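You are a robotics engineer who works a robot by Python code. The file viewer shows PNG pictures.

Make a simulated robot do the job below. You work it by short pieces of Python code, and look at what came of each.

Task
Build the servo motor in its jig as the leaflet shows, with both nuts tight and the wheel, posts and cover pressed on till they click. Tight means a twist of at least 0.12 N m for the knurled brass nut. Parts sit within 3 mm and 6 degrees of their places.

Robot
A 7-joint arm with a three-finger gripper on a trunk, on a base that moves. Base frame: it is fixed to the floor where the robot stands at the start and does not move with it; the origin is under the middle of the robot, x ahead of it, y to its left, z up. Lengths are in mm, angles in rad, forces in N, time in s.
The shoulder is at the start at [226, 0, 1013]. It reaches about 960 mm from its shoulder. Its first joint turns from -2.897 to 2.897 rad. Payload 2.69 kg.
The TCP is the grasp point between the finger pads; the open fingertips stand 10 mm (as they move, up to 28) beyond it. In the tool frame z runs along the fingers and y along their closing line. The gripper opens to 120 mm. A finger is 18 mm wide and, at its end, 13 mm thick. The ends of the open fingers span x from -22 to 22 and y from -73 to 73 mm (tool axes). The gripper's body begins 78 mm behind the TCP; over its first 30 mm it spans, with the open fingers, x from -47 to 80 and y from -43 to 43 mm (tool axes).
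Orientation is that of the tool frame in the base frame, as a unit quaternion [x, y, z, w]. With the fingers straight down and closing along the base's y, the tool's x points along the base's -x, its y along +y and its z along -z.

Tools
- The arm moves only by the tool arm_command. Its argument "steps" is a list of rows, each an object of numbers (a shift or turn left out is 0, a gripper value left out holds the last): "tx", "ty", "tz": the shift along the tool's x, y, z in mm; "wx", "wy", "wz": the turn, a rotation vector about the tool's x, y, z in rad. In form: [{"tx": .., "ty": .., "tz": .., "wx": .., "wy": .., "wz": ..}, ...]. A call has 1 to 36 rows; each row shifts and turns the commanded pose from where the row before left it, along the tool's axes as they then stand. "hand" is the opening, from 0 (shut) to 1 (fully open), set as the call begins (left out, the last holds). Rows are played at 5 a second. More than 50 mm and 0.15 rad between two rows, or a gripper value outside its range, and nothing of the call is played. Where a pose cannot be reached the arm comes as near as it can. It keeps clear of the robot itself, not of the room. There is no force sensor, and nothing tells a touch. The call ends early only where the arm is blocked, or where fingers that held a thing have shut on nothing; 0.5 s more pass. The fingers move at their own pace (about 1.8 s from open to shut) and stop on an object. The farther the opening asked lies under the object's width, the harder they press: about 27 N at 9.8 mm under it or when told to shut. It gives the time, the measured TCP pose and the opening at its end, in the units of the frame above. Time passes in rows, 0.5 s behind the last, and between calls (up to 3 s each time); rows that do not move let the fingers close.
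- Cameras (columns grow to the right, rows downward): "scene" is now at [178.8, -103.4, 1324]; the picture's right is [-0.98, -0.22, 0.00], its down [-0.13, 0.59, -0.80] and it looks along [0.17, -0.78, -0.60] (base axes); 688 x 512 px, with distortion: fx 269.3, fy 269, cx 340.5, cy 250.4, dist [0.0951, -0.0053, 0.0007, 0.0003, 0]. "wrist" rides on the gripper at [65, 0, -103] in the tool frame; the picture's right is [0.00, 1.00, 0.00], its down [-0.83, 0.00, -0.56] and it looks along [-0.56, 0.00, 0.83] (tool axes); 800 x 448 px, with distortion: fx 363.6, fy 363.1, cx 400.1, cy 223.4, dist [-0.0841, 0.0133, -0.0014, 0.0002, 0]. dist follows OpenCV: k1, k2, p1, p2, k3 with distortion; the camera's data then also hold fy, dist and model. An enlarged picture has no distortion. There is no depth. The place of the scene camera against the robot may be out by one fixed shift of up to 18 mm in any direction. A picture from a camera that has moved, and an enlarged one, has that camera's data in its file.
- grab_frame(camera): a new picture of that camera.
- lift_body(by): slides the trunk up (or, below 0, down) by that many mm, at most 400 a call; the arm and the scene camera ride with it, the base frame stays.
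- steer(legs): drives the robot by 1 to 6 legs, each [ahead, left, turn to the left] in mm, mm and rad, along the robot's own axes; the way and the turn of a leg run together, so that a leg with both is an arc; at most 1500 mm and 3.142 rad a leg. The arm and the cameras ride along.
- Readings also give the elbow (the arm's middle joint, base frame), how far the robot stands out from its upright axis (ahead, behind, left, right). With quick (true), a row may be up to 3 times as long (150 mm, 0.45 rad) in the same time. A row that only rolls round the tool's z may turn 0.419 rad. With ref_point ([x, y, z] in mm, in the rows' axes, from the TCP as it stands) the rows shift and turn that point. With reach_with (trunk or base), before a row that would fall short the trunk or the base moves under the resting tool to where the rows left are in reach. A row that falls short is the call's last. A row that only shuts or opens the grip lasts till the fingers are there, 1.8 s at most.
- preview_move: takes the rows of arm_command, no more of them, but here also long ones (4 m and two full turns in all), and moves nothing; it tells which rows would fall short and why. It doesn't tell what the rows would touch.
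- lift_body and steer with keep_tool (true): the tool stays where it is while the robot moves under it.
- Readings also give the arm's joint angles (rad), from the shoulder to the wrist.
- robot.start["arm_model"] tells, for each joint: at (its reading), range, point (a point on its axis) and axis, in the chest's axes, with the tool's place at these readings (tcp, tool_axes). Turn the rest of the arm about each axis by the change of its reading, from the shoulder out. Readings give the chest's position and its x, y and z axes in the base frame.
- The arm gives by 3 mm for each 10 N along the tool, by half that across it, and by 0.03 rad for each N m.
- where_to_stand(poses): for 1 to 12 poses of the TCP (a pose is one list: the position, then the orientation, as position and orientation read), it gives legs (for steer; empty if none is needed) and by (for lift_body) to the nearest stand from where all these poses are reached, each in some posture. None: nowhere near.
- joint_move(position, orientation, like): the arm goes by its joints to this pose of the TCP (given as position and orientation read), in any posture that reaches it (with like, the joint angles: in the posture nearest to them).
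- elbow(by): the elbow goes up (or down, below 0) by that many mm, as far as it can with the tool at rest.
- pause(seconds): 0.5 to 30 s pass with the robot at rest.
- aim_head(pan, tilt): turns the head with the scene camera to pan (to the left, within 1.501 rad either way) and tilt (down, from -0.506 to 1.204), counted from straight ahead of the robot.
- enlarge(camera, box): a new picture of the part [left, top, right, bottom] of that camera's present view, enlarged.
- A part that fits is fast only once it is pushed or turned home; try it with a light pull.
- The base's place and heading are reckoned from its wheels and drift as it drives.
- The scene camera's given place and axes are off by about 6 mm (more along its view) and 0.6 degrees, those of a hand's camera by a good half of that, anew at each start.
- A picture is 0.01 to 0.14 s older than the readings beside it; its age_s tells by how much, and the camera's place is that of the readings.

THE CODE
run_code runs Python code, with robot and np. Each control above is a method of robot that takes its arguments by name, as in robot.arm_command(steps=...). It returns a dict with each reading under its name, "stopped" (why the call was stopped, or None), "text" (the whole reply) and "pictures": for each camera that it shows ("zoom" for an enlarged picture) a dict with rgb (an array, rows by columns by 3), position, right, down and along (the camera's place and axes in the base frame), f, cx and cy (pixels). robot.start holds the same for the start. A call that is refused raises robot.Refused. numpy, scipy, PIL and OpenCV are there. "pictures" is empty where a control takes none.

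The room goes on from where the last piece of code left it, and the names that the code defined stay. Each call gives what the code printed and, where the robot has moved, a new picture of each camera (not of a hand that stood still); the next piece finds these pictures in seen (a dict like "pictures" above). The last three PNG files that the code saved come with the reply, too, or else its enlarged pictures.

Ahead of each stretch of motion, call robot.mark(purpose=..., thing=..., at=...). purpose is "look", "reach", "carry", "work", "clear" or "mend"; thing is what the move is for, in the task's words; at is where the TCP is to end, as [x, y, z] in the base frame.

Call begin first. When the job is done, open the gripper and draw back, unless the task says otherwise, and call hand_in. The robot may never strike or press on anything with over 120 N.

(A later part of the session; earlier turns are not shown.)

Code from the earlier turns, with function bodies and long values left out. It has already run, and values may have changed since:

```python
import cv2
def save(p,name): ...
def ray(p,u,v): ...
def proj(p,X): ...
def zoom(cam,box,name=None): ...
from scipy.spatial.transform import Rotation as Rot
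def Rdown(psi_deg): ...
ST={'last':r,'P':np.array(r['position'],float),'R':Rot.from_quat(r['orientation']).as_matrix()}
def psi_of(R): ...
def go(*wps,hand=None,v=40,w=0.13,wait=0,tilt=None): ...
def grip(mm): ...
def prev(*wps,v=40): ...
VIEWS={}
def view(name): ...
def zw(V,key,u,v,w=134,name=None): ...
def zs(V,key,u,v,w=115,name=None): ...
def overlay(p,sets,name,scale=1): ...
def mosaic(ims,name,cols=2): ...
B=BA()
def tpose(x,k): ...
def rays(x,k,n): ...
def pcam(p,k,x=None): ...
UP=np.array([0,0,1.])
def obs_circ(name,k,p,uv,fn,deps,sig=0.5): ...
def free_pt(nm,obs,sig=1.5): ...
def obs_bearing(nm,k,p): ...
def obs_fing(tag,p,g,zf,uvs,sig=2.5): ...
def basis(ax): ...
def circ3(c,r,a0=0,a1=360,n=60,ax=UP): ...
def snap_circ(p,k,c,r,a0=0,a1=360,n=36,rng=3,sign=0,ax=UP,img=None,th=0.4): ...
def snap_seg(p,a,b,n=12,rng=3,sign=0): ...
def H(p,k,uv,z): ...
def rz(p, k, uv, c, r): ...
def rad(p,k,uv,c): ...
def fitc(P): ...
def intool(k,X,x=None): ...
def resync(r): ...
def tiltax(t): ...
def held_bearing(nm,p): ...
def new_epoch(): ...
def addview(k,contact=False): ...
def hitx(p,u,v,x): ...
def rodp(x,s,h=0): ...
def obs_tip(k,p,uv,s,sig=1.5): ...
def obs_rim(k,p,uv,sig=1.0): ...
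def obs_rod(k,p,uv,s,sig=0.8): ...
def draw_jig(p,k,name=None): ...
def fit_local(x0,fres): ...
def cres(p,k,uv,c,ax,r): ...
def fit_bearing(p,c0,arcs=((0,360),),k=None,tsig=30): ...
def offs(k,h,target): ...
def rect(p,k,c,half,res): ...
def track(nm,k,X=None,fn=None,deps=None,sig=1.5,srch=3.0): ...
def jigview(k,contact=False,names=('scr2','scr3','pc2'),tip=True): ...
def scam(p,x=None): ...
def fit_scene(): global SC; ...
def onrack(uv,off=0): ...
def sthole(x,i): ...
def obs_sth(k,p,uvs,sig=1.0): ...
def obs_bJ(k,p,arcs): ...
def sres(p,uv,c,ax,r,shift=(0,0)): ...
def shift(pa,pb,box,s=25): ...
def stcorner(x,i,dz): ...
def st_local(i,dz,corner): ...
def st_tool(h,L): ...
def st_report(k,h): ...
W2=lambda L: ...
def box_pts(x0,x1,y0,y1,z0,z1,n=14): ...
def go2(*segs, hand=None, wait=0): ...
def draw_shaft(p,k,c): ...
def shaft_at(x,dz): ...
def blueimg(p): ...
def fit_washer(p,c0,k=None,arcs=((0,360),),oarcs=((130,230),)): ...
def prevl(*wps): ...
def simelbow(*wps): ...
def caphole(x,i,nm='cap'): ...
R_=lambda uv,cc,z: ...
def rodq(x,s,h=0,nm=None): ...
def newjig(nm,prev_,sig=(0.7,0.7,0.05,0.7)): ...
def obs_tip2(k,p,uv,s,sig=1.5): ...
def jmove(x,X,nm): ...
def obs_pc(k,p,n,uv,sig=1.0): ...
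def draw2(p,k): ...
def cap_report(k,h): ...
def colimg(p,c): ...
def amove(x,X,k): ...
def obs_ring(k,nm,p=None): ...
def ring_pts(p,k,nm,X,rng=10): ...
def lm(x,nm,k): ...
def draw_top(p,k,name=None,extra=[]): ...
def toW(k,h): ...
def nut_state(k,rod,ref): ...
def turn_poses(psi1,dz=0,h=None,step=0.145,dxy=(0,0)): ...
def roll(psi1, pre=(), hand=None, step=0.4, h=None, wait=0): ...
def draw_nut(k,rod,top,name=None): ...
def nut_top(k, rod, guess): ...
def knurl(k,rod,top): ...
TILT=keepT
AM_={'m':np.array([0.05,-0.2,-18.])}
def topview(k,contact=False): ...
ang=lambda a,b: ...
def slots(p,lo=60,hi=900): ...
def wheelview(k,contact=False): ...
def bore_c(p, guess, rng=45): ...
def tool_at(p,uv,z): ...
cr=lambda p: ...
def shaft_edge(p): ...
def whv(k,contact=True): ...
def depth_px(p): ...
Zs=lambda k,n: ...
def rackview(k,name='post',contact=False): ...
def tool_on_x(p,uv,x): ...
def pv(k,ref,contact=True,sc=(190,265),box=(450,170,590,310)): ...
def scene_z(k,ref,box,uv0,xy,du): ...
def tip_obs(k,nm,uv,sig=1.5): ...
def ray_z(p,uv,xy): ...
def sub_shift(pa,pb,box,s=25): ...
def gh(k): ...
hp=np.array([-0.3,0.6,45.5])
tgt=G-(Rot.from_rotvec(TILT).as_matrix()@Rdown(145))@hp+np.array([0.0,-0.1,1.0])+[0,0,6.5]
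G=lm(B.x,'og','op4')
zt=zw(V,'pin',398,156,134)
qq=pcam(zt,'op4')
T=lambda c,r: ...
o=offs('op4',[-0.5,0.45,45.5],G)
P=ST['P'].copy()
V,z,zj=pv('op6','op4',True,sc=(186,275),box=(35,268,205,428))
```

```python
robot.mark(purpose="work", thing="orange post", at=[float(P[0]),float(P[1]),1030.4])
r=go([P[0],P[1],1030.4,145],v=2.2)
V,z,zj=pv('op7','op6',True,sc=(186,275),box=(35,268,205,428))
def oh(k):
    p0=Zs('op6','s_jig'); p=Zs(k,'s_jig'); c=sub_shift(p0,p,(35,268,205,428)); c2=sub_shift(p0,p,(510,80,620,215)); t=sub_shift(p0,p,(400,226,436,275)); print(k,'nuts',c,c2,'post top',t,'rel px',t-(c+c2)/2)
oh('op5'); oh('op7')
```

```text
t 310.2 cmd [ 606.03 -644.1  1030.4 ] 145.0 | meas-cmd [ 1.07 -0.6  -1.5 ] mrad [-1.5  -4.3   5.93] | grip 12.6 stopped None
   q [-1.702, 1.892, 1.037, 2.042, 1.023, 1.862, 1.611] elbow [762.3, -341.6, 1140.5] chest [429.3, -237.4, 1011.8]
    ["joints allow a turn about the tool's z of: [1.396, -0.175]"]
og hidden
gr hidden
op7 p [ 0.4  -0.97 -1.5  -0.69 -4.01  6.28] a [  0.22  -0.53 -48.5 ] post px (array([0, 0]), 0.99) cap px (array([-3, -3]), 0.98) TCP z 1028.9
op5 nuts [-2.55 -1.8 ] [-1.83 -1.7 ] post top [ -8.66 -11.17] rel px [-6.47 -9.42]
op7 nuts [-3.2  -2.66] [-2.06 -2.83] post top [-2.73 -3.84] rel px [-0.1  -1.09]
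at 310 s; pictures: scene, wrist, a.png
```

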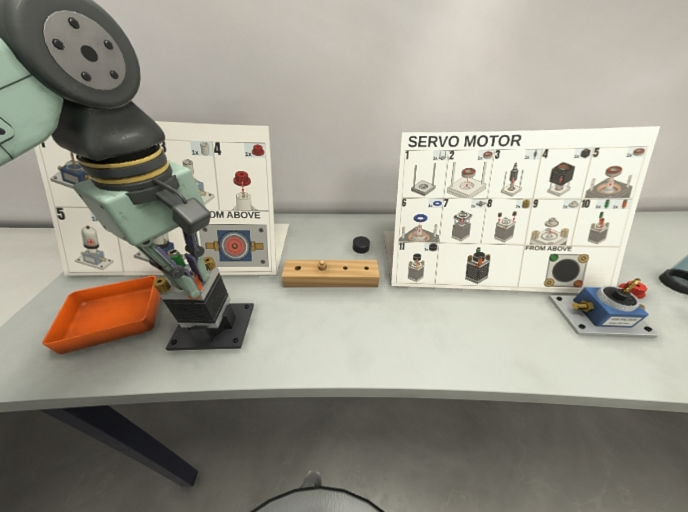

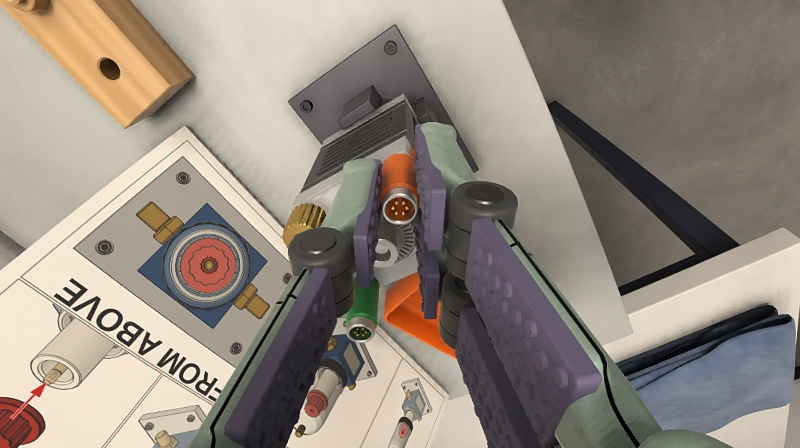

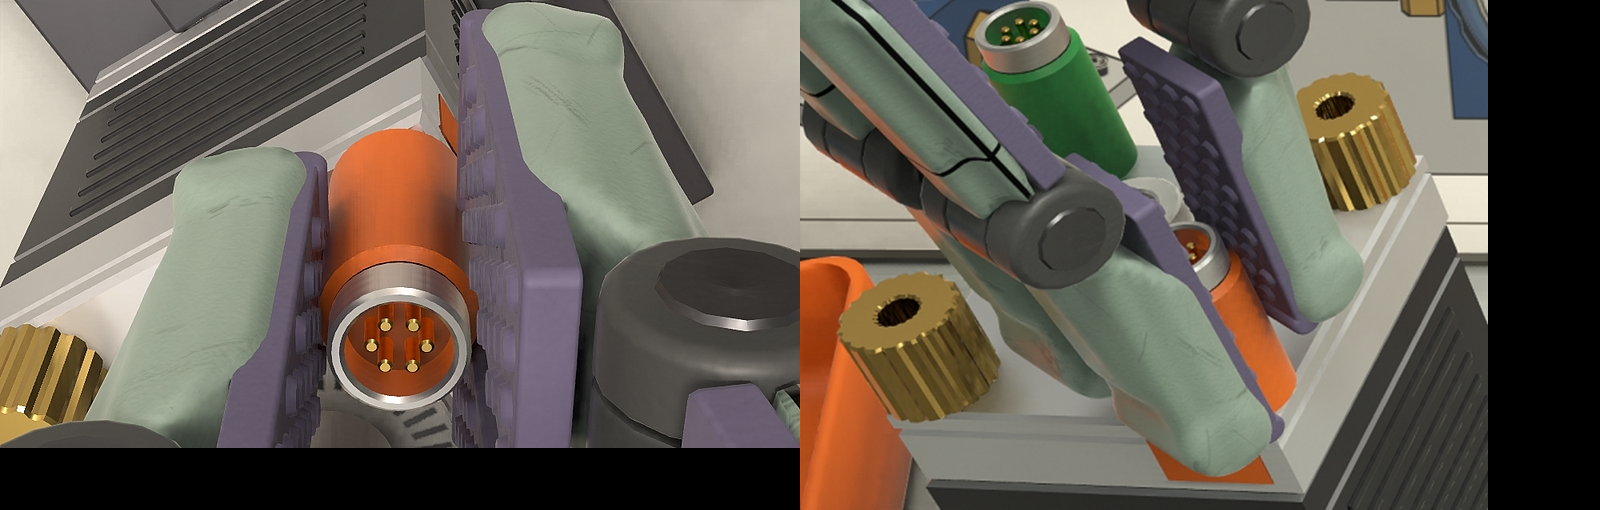

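```python
robot.mark(purpose="clear", thing="orange post", at=[float(P[0]),float(P[1]),1060])
r=grip(23)
V,z,zj=pv('op8','op6',False,sc=(186,275),box=(35,268,205,428)); oh('op8')
gam=lambda p:(255*(p['rgb']/255.)**0.55).astype(np.uint8)
zc=zs(V,'cover',361,245,40)
mosaic([gam(Zs(k,'cover')) for k in ('op1','op2','m1','n7')]+[gam(zc)],'b.png')
```

```text
t 310.8 cmd [ 606.03 -644.1  1030.4 ] 145.0 | meas-cmd [-0.13  1.1  -1.1 ] mrad [-3.41 -3.7   5.94] | grip 22.5 stopped None
   q [-1.703, 1.892, 1.033, 2.042, 1.021, 1.864, 1.613] elbow [765.3, -341.3, 1144.4] chest [429.3, -237.3, 1012.0]
    ["joints allow a turn about the tool's z of: [1.396, -0.175]"]
og hidden
gr hidden
op8 p [-0.2   0.52 -0.97 -1.19 -3.21  4.39] a [  0.22  -0.53 -48.5 ] post px (array([-10,  -3]), 0.96) cap px (array([-2, -1]), 0.75) TCP z 1029.43
op8 nuts [-2.01 -1.42] [14.29 -9.14] post top [-2.15 -1.95] rel px [-8.29  3.32]
at 311 s; pictures: scene, wrist, a.png, b.png
```

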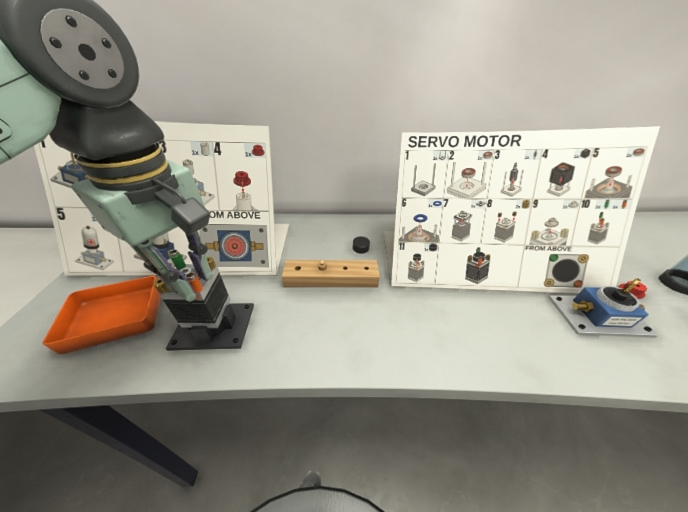

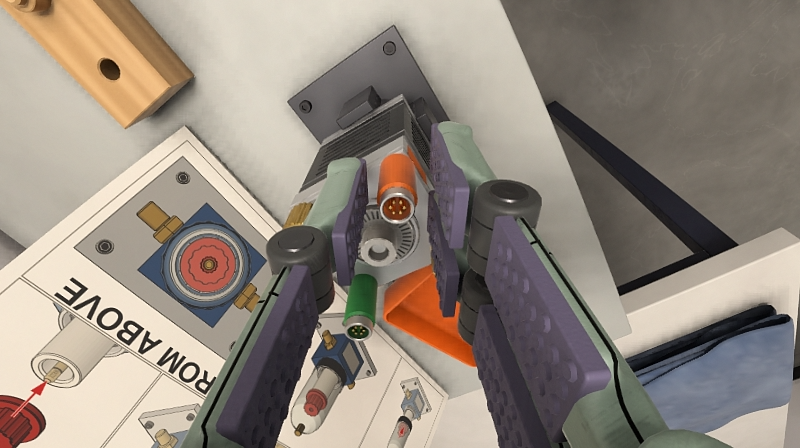

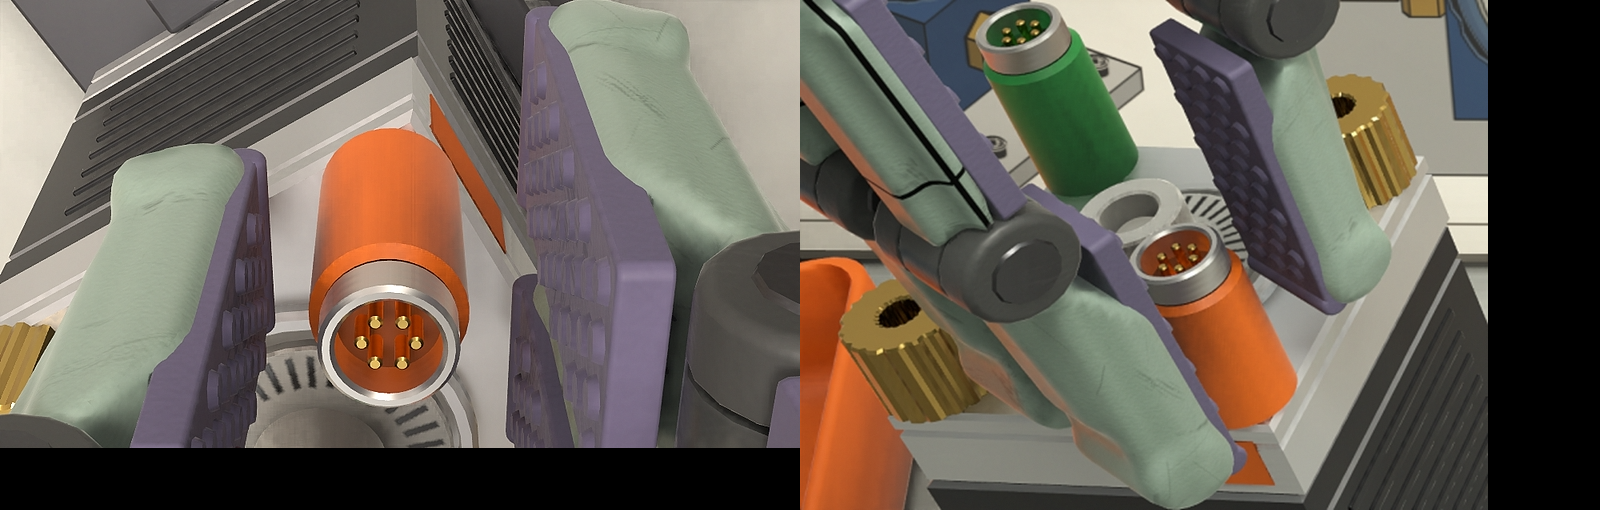

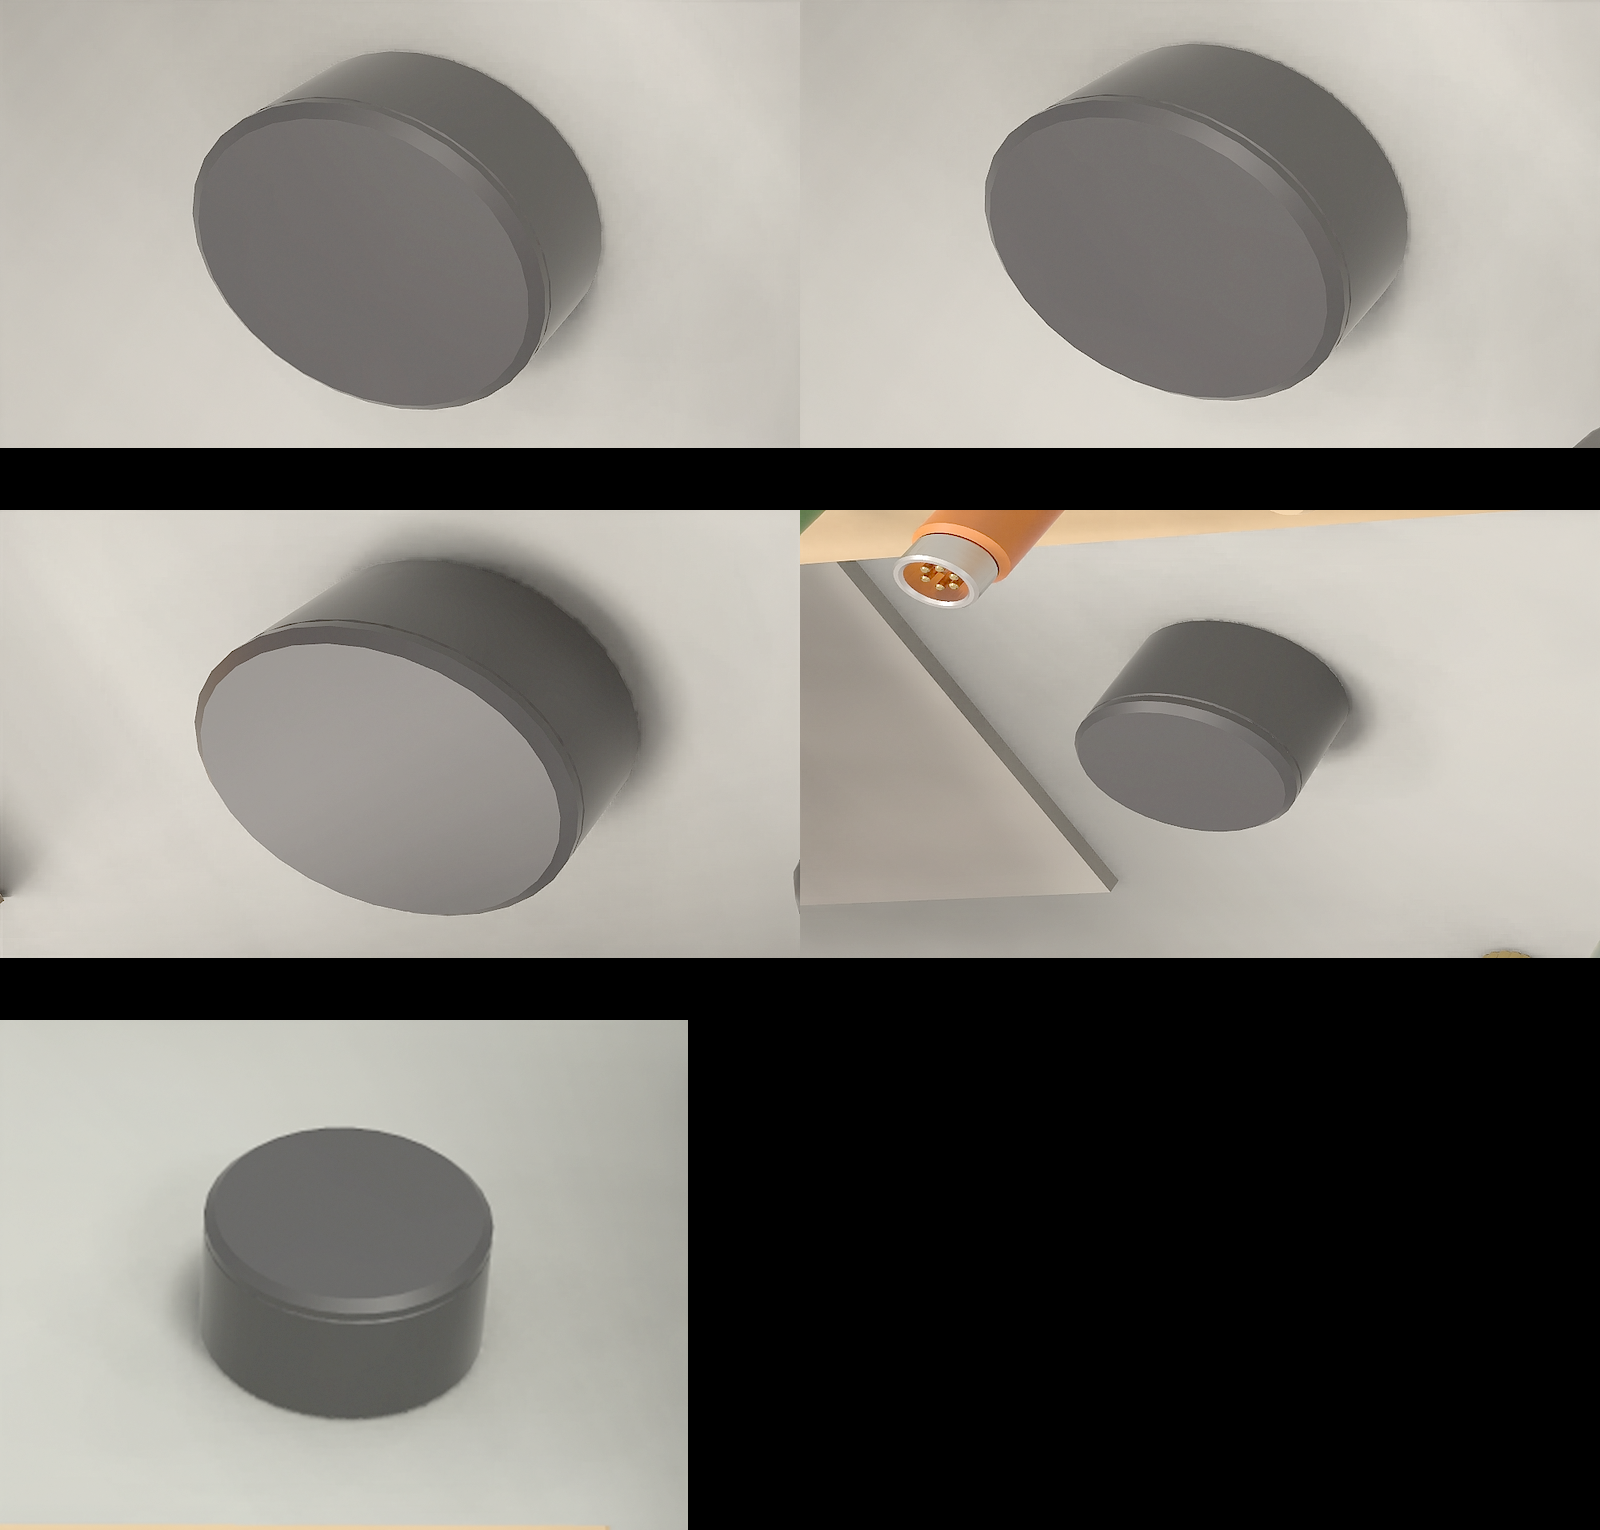

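```python
TOPP={'op1':[(199,208),(213,160),(250,128),(307,119),(368,128),(430,158),(483,205),(518,260),(528,315),(514,362),(476,394),(424,405)],
'op2':[(190,205),(206,158),(245,127),(305,117),(365,126),(430,157),(483,205),(518,260),(527,310),(512,356),(474,387),(420,397)],
'm1':[(202,215),(217,175),(262,143),(325,133),(395,142),(462,170),(517,215),(552,268),(560,312),(549,355),(510,390)]}
FOOT={'op1':[(365,55),(400,51),(445,58),(490,78),(535,112),(572,155),(594,198),(601,235)],
'op2':[(365,48),(400,43),(447,51),(493,72),(540,107),(577,148),(600,190),(607,222)],
'm1':[(400,53),(440,49),(490,59),(540,84),(585,121),(618,163),(637,205)]}
B.par('cov',[339,-874]); B.par('covd',[884,19.3,21])
for k in TOPP:
    obs_circ('covt@'+k,k,Zs(k,'cover'),np.array(TOPP[k],float),lambda x:(np.r_[x['cov'],x['covd'][0]],UP,x['covd'][1]),['cov','covd'],1.2)
    obs_circ('covf@'+k,k,Zs(k,'cover'),np.array(FOOT[k],float),lambda x:(np.r_[x['cov'],862.3],UP,x['covd'][2]),['cov','covd'],1.2)
B.solve(['cov','covd']); B.solve(['cov','covd','p_op1','p_op2']); B.show('cov','covd','p_op1','p_op2')
for n in B.obs:
    if n.startswith('cov'): print(n,np.round(np.ravel(B.obs[n][1](B.x)),1))
print('chamfer z',rz(Zs('op2','cover'),'op2',(470,171),B.x['cov'],B.x['covd'][2]),'groove',rz(Zs('op2','cover'),'op2',(474,166),B.x['cov'],B.x['covd'][2]))
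# leaflet stand's rear corner
print(H(VIEWS['op1']['w'],'op1',(47,118),862),H(VIEWS['gp1']['w'],'gp1',(212,278),862),H(VIEWS['gp1']['w'],'gp1',(328,27),862))
```

```text
cov [ 337.73 -875.1 ] +- [0.1  0.12]
covd [884.38  19.66  20.78] +- [0.18 0.04 0.11]
p_op1 [-1.05  1.06 -2.8   3.89 -5.05 -1.69] +- [0.18 0.3  0.34 1.17 1.19 1.22]
p_op2 [ 0.14  0.36 -1.56  3.37 -2.1  -2.29] +- [0.17 0.3  0.32 1.18 1.21 1.22]
covt@op1 [-1.4  0.4  1.4 -0.7 -0.7 -1.2 -1.4 -0.2  0.5  1.4  0.9 -0.7]
covf@op1 [ 0.6  1.3  1.2 -0.1 -1.5 -1.2  0.4  1.4]
covt@op2 [-0.6 -0.9 -0.5 -0.4  0.8  0.9 -0.2  0.3  0.2  0.2  0.4 -0.4]
covf@op2 [ 0.5  1.7  0.9 -1.3 -2.8 -2.  -0.   0.9]
covt@m1 [ 0.6  0.3 -0.5 -1.   0.4  1.3  0.4 -0.1 -1.   0.   1.5]
covf@m1 [-1.5  1.2  1.6 -0.3 -2.  -1.7  0.9]
chamfer z [883.08, 828.94] groove [881.85, 827.27]
[ 270.94 -938.99  862.  ] [ 272.27 -939.53  862.  ] [ 287.02 -747.82  862.  ]
at 311 s; pictures: none, as the robot has not moved
```

```python
fr=robot.grab_frame(camera='scene')['pictures']['scene']; q=scam(fr)
def side(uv,k):
    o,d=ray(q,*uv); c=tpose(B.x,k)[0]; m=np.cross(d,UP); m/=np.linalg.norm(m); t=((c[:2]-o[:2])@d[:2])/(d[:2]@d[:2]); return round(float(m@(o-c)),1),round(float(o[2]+t*d[2]-c[2]),0),round(float(np.degrees(np.arctan2(m[1],m[0]))-psi_of(VIEWS[k]['Rc']))%360)
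print('gp1',[side(uv,'gp1') for uv in ((346,184),(403,180),(353,155),(403,155),(356,172),(398,170))])
print('op1',[side(uv,'op1') for uv in ((321,188),(325,155),(374,157),(326,172),(368,170))])
print('gp4',[side(uv,'gp4') for uv in ((52,155),(172,165),(33,100),(130,85),(52,125),(133,110))])
zh=zoom('scene',[30,90,290,283]); save(cv2.resize(zh['rgb'],None,fx=2,fy=2,interpolation=cv2.INTER_CUBIC),'a.png')
```

```text
gp1 [(-47.1, 130.0, 58), (43.0, 143.0, 45), (-37.6, 177.0, 57), (36.5, 181.0, 46), (-31.7, 150.0, 56), (32.9, 158.0, 47)]
op1 [(-44.3, 127.0, 34), (-36.0, 181.0, 33), (37.5, 179.0, 22), (-35.3, 154.0, 33), (30.3, 159.0, 23)]
gp4 [(-47.0, 135.0, 108), (44.6, 104.0, 95), (-33.5, 180.0, 106), (40.6, 187.0, 95), (-33.0, 160.0, 106), (32.9, 166.0, 96)]
at 311 s; pictures: a.png
```

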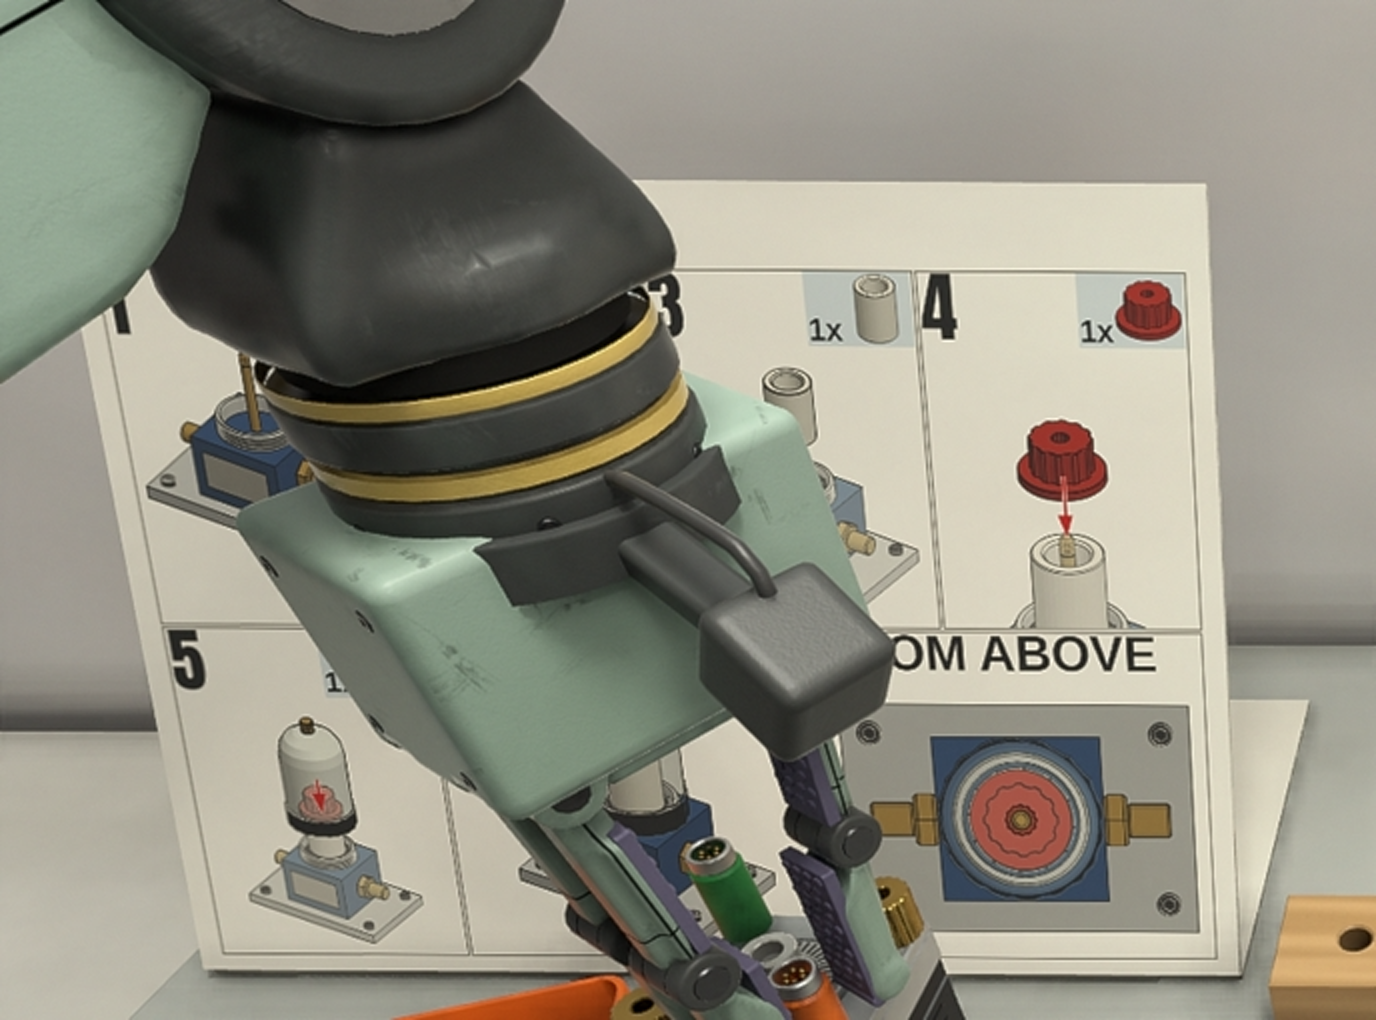

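```python
print([side(uv,'gp1') for uv in ((418,108),(352,100))],[side(uv,'op1') for uv in ((379,112),)])
CV=np.r_[B.x['cov'],884.4]
tgt=CV-Rdown(90)@np.array([-0.1,0.5,0])+np.array([0.3,0.0,0]); print(tgt)
wps=[[P[0],P[1],1056,145],[P[0]-10,P[1]-8,1068,142],[530,-710,1055,127],[375,-844,975,96],[tgt[0]+3,tgt[1]+2,940,90.5],[tgt[0],tgt[1],921,90]]
prev(*wps)
if abs(side((418,108),'gp1')[0])<56:
    r=go([P[0],P[1],1056,145],v=12)
    robot.mark(purpose="reach", thing="cover", at=[float(tgt[0]),float(tgt[1]),903])
    r=go2((wps[1:],40,0.14),hand=52/120)
    def covview(k,contact=False):
        V=view(k); addview(k,contact); B.solve(['p_'+k]); z=zw(V,'cover',400,172,240); print(k,B.x['p_'+k]); return V,z
    V,z=covview('cv1'); q=pcam(z,'cv1'); zg=dict(z,rgb=gam(z)); overlay(zg,[proj(q,circ3(CV,19.66)),proj(q,circ3(CV-[0,0,22.1],20.78))],'a.png',2)
```

```text
[(44.9, 243.0, 45), (-41.9, 249.0, 57)] [(38.3, 239.0, 22)]
[ 337.53 -875.    884.4 ]
12 every row is in reach
t 312.0 cmd [ 606.03 -644.1  1056.  ] 145.0 | meas-cmd [ 0.07  0.7  -0.5 ] mrad [-1.5  -4.3   7.84] | grip 22.5 stopped None
   q [-1.691, 1.923, 0.995, 1.988, 0.986, 1.902, 1.618] elbow [756.2, -342.9, 1154.6] chest [429.3, -237.3, 1012.0]
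    ["joints allow a turn about the tool's z of: [1.396, 0.0]"]
t 314.8 cmd [ 337.53 -875.    921.  ] 90.0 | meas-cmd [ 2.07 -2.1  -1.1 ] mrad [ 1.01 -3.    4.24] | grip 51.9 stopped None
   q [-0.695, 1.82, 1.456, 1.543, 1.325, 1.688, 2.206] elbow [607.9, -637.3, 1106.3] chest [429.2, -237.3, 1011.6]
    ["joints allow a turn about the tool's z of: [0.698, -5.236]"]
cv1 [ 0.84 -1.15 -1.15  1.07 -2.77  3.53]
at 315 s; pictures: scene, wrist, a.png
```

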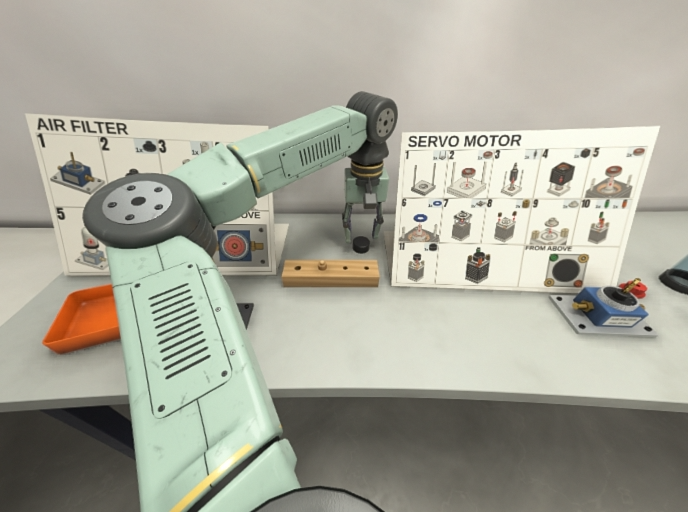

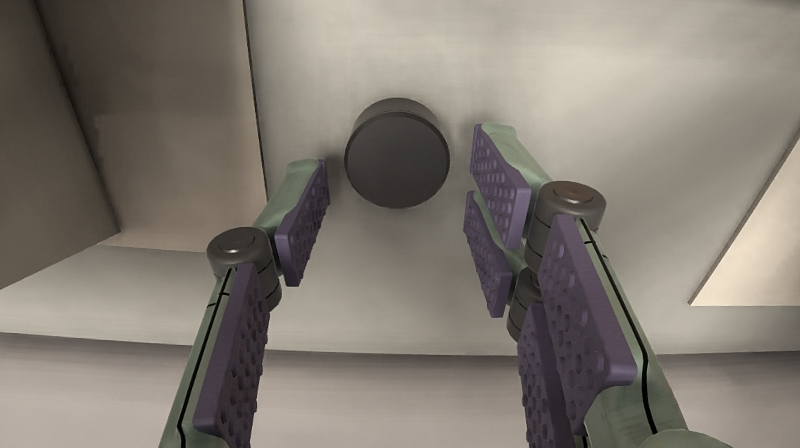

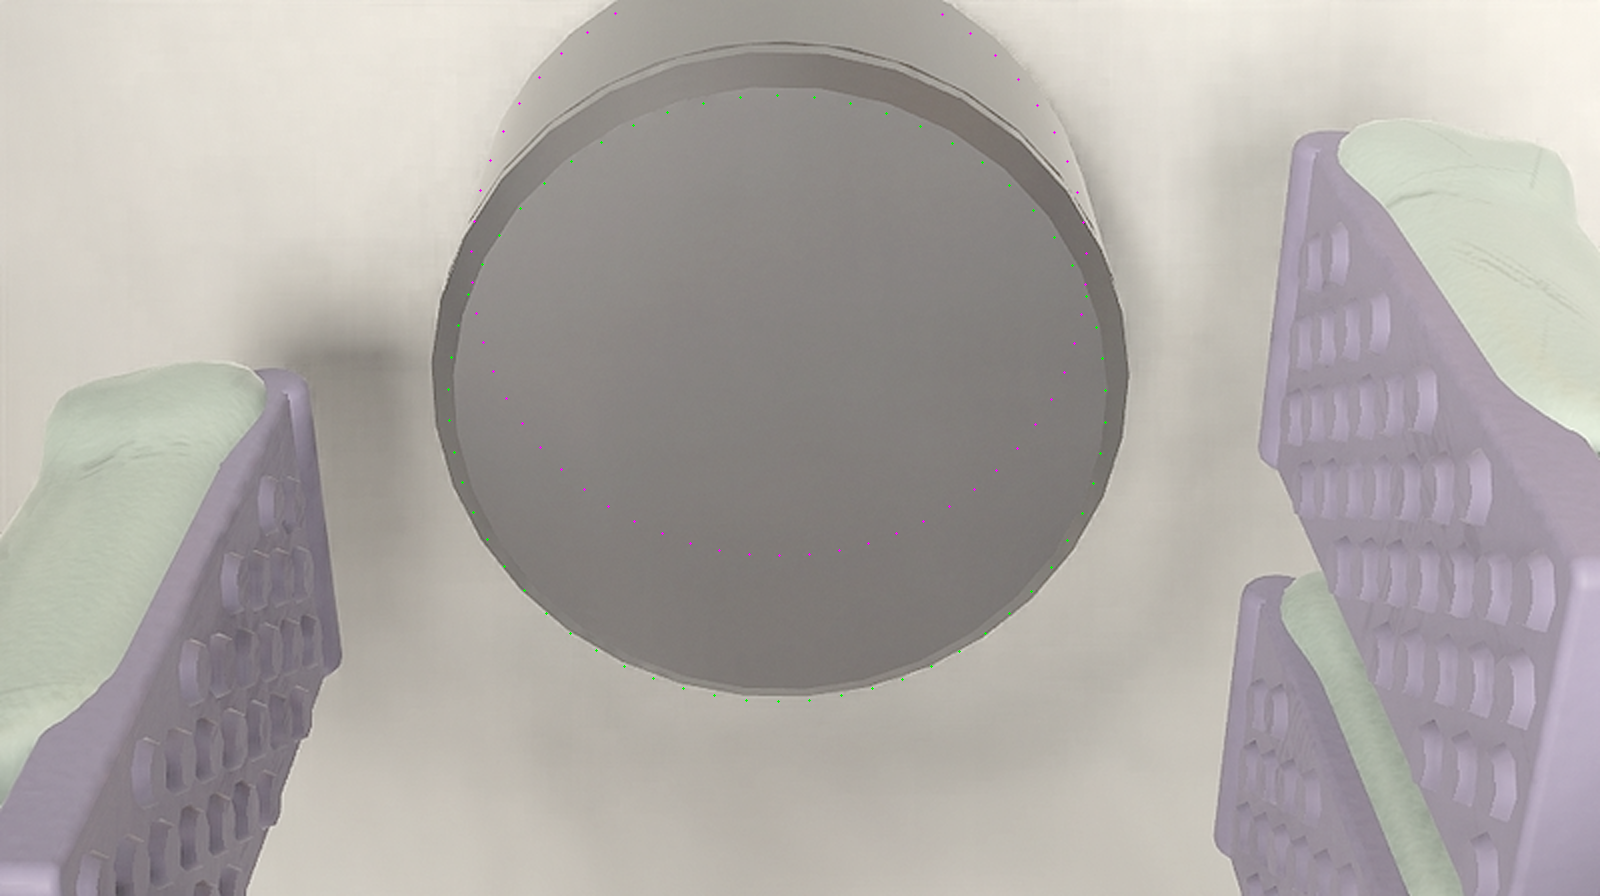

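```python
def cov_obs(k,c0,rng=8):
    z=Zs(k,'cover'); img=gam(z).astype(float)
    pts=np.r_[snap_circ(z,k,c0,19.66,0,360,72,rng=rng,img=img)]
    obs_circ('covt@'+k,k,z,pts,lambda x:(np.r_[x['cov'],x['covd'][0]],UP,x['covd'][1]),['cov','covd'],0.7); return pts
c0=CV+(H(z,'cv1',(390,194),884.4)-H(z,'cv1',(388.5,199),884.4))
pts=cov_obs('cv1',c0,2); B.solve(['cov','covd','p_cv1','p_op1','p_op2']); B.show('cov','covd','p_cv1'); CV=np.r_[B.x['cov'],B.x['covd'][0]]
print(intool('cv1',CV)); o=offs('cv1',[-0.1,0.5,17.8],CV); print(o)
overlay(dict(z,rgb=gam(z)),[pts],'b.png')
P=ST['P']+o*np.array([0.7,0.7,1])
r=go([*P,90],v=7)
V,z=covview('cv2'); q=pcam(z,'cv2'); zg=dict(z,rgb=gam(z)); overlay(zg,[proj(q,circ3(CV,19.66)),proj(q,circ3(CV-[0,0,22.1],20.78))],'a.png',2); zs(V,'cover',361,240,60,'c.png');
```

```text
cov [ 337.72 -875.07] +- [0.09 0.12]
covd [884.34  19.65  20.8 ] +- [0.17 0.04 0.1 ]
p_cv1 [ 0.66 -1.43 -0.91  1.35 -2.77  3.5 ] +- [0.11 0.19 0.29 1.23 1.24 1.27]
[ 1.35 -0.46 35.75]
[ -0.97   1.45 -17.95]
t 316.2 cmd [ 336.85 -873.98  903.05] 90.0 | meas-cmd [ 1.55 -0.22 -0.15] mrad [ 1.   -3.    2.83] | grip 51.9 stopped None
   q [-0.7, 1.798, 1.475, 1.569, 1.342, 1.665, 2.194] elbow [606.2, -634.9, 1096.0] chest [429.2, -237.3, 1011.6]
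    ["joints allow a turn about the tool's z of: [0.698, -5.236]"]
cv2 [ 0.24 -0.48 -0.64  1.48 -2.53  2.06]
at 316 s; pictures: scene, wrist, b.png, a.png, c.png
```

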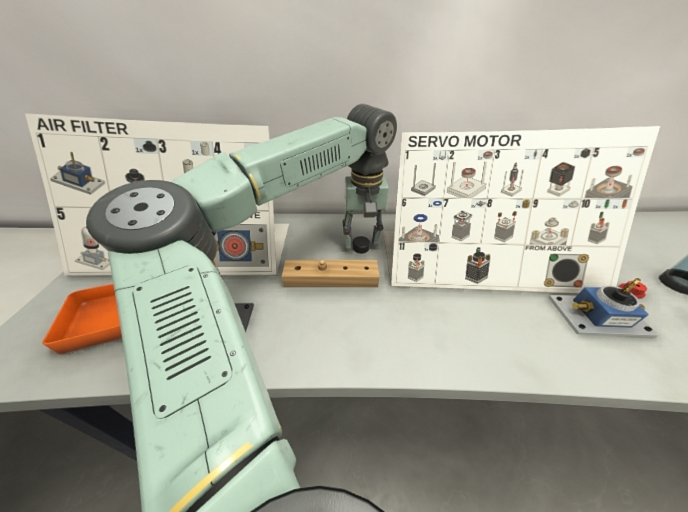

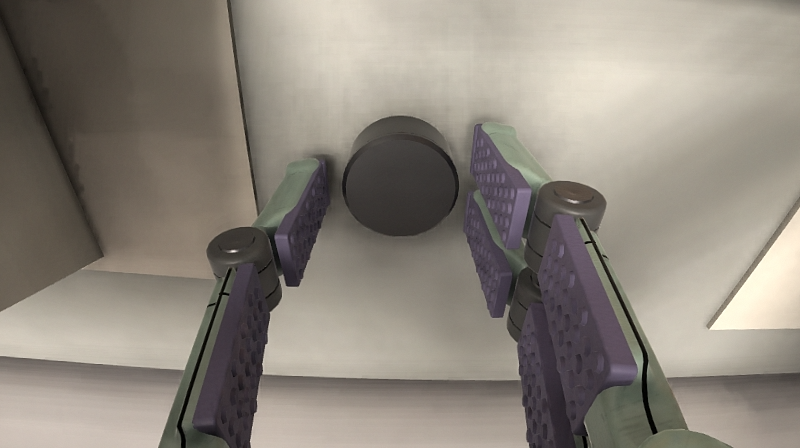

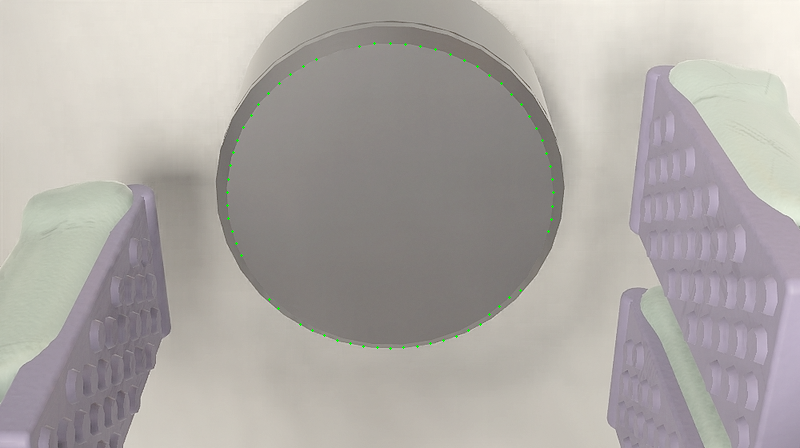

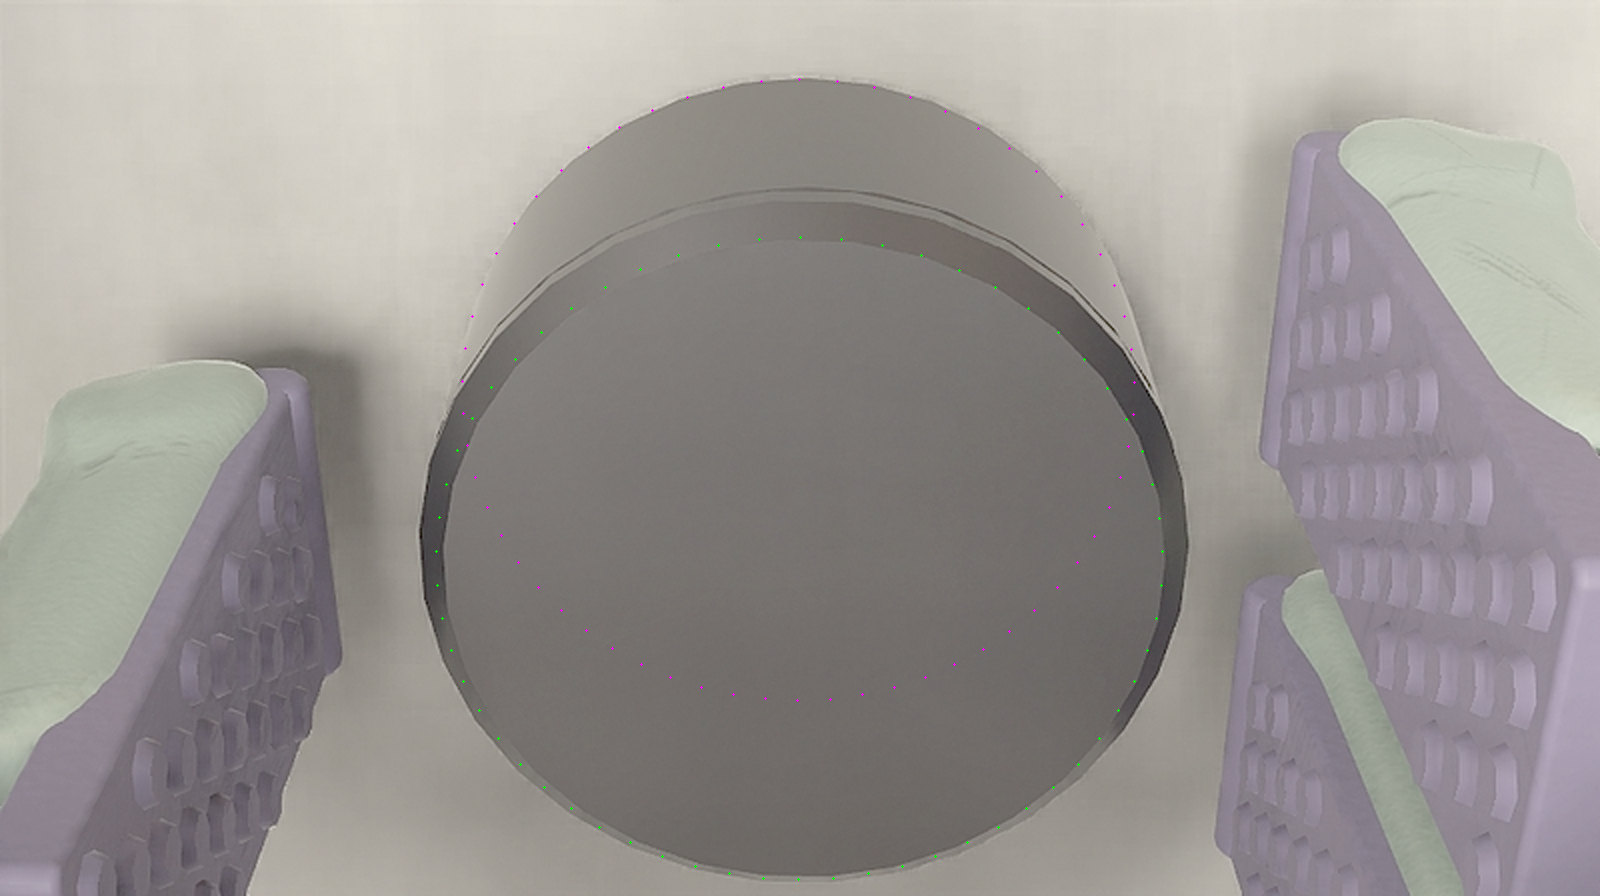

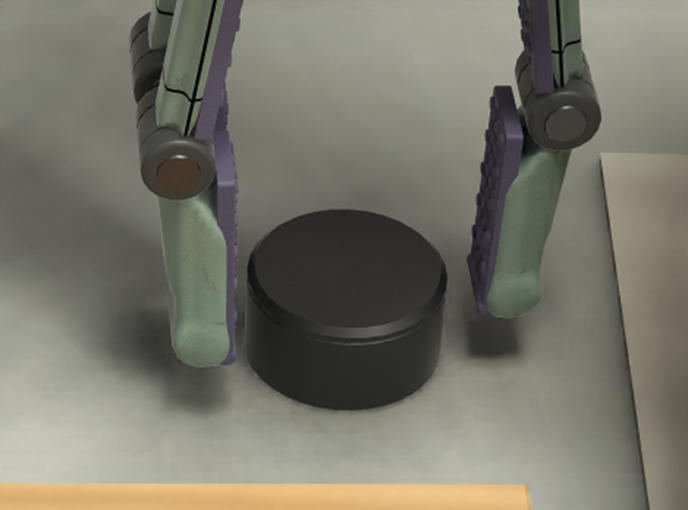

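```python
print(intool('cv2',CV))
r=grip(36)
V,z=covview('cv3'); save(cv2.resize(gam(z),None,fx=2,fy=2,interpolation=cv2.INTER_CUBIC),'a.png'); zs(V,'cover',361,240,60,'b.png')
for bx in ((320,30,480,70),(320,85,480,135),(320,405,480,445)): print(sub_shift(Zs('cv2','cover'),z,bx,s=12) if bx[1]<400 else shift(Zs('cv2','cover'),z,bx,s=12))
```

```text
[-0.62  0.63 18.07]
t 317.0 cmd [ 336.85 -873.98  903.05] 90.0 | meas-cmd [ 1.55 -0.22 -0.05] mrad [ 1.   -3.    2.83] | grip 41.7 stopped None
   q [-0.698, 1.798, 1.475, 1.569, 1.342, 1.665, 2.194] elbow [606.2, -634.9, 1096.0] chest [429.3, -237.3, 1011.6]
    ["joints allow a turn about the tool's z of: [0.698, -5.236]"]
cv3 [ 0.24 -0.48 -0.58  1.49 -2.58  2.05]
[-4.77 -0.96]
[-5.76 -0.96]
(array([-5, -1]), 0.99)
at 317 s; pictures: scene, wrist, a.png, b.png
```

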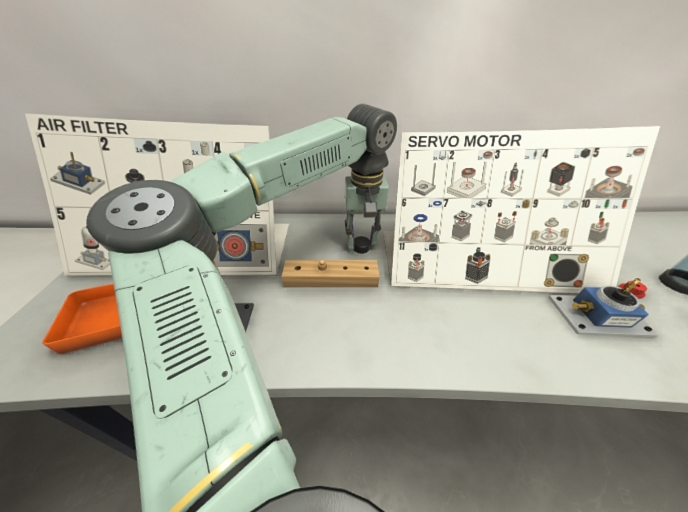

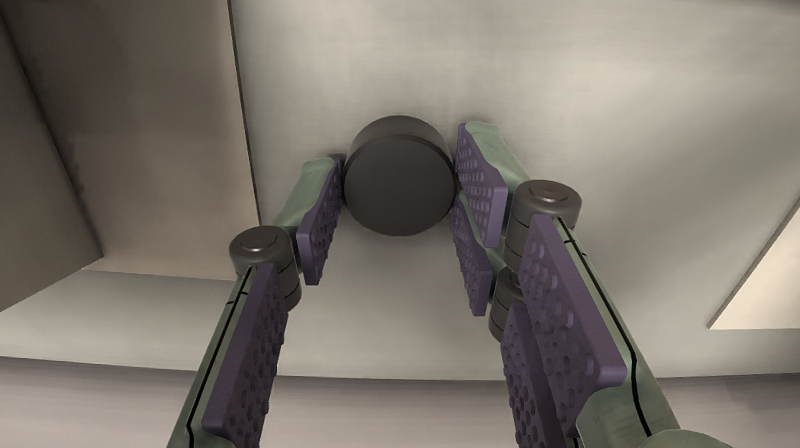

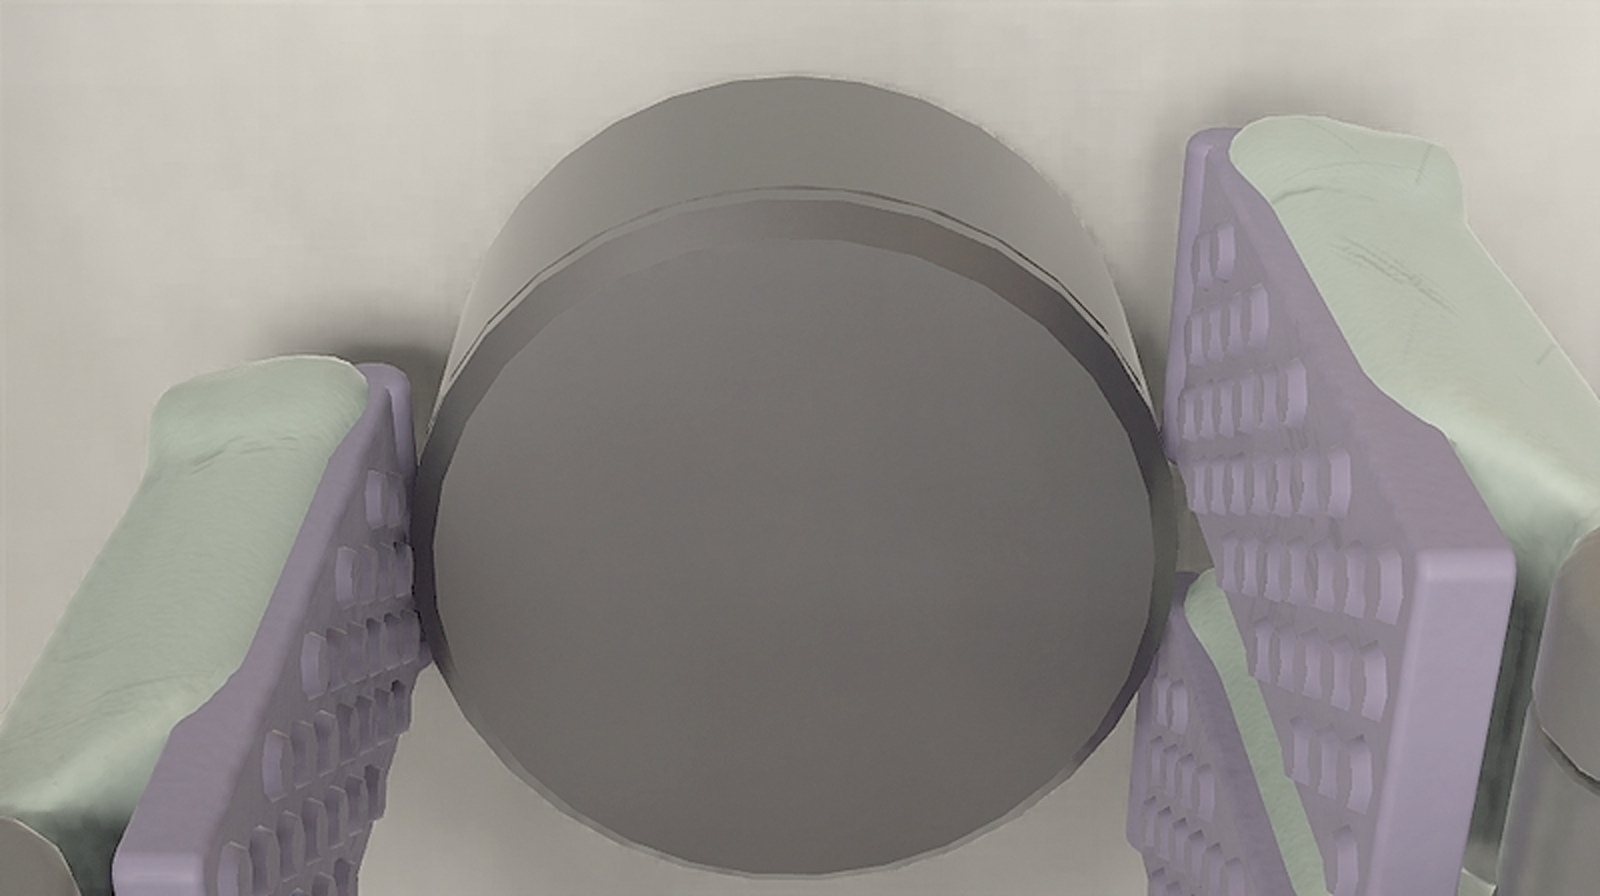

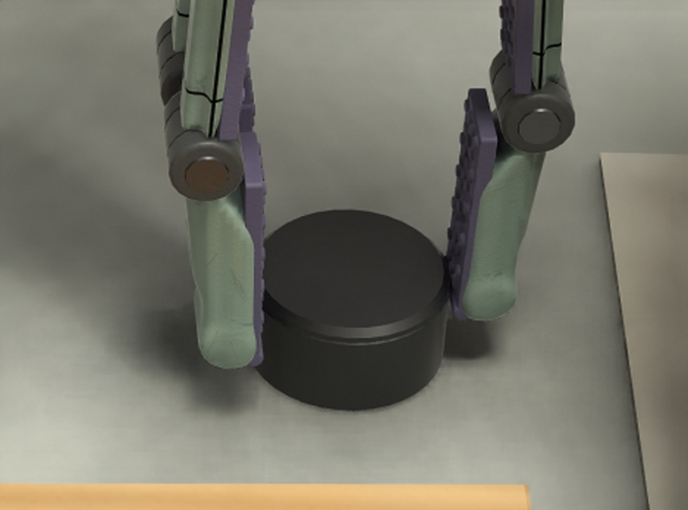

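```python
hc=np.array([-0.5,0.25,40.4]); C=(lm(B.x,'og','wh17')+lm(B.x,'gr','wh17'))/2
tgt=C-(Rot.from_rotvec(TILT).as_matrix()@Rdown(130))@hc+np.array([0.0,-0.1,0.8])+[0,0,20]; print(C,tgt)
robot.mark(purpose="carry", thing="cover", at=[float(tgt[0]),float(tgt[1]),1035])
P=ST['P'].copy()
r=go([P[0],P[1],P[2]+10,90],v=4)
V,z=covview('cv4'); s1=sub_shift(Zs('cv3','cover'),z,(320,85,480,135),s=25); s2=sub_shift(Zs('cv3','cover'),z,(320,30,480,70),s=25); print(s1,s2)
if abs(s1).max()<3 and abs(s2).max()<3:
    r=go2(([[P[0]+6,P[1]+5,950,91],[385,-828,1020,100],[540,-725,1078,122],[tgt[0]-7,tgt[1]-5,1082,129.5],[tgt[0],tgt[1],1070,130]],36),([[*tgt,130]],7))
    V,z=covview('cv5'); B.par('a_cv5',AM_['m'],[0.4,0.4,8]); print(sub_shift(Zs('cv3','cover'),z,(320,85,480,135),s=25))
    u,v=proj(pcam(V['w'],'cv5'),lm(B.x,'og','cv5')+[0,0,12]); zo=zw(V,'front',u,v+10,240)
    mosaic([gam(z),zo],'a.png'); zs(V,'jig',186,272,80,'b.png')
```

```text
[ 627.19 -668.69  992.11] [ 626.8  -668.53 1053.31]
t 318.2 cmd [ 336.85 -873.98  913.05] 90.0 | meas-cmd [ 0.25 -1.52 -0.55] mrad [ 2.42 -4.41  2.83] | grip 41.7 stopped None
   q [-0.696, 1.81, 1.464, 1.557, 1.332, 1.679, 2.197] elbow [606.5, -635.7, 1100.7] chest [429.2, -237.3, 1011.6]
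    ["joints allow a turn about the tool's z of: [0.698, -5.236]"]
cv4 [ 0.13 -0.56 -0.77  1.93 -2.87  2.08]
[ 0.02 -0.01] [ 0.16 -0.23]
t 322.1 cmd [ 626.8  -668.53 1053.31] 130.0 | meas-cmd [ 0.1  -0.97 -0.51] mrad [ 4.5  -0.22  1.7 ] | grip 41.7 stopped None
   q [-1.651, 1.932, 1.063, 1.895, 1.035, 1.897, 1.958] elbow [756.1, -360.1, 1158.4] chest [430.2, -237.0, 1014.5]
    ["joints allow a turn about the tool's z of: [1.047, 0.0]"]
cv5 [ 0.1  -0.54 -0.63  4.19 -0.22  1.11]
Traceback (most recent call last):
  File "code163", line 9, in <module>
    V,z=covview('cv5'); B.par('a_cv5',AM_['m'],[0.4,0.4,8]); print(sub_shift(Zs('cv3','cover'),z,(320,85,480,135),s=25))
                                                                   ~~~~~~~~~^^^^^^^^^^^^^^^^^^^^^^^^^^^^^^^^^^^^^^^^^^^
  File "code148", line 6, in sub_shift
    return np.array([i+f(*M[j,i-1:i+2])+X0-x0,j+f(*M[j-1:j+2,i])+Y0-y0])
                       ~^^^^^^^^^^^^^^^
TypeError: sub_shift.<locals>.<lambda>() missing 1 required positional argument: 'c'
at 322 s; pictures: scene, wrist, 964_zoom.png, 967_zoom.png
```

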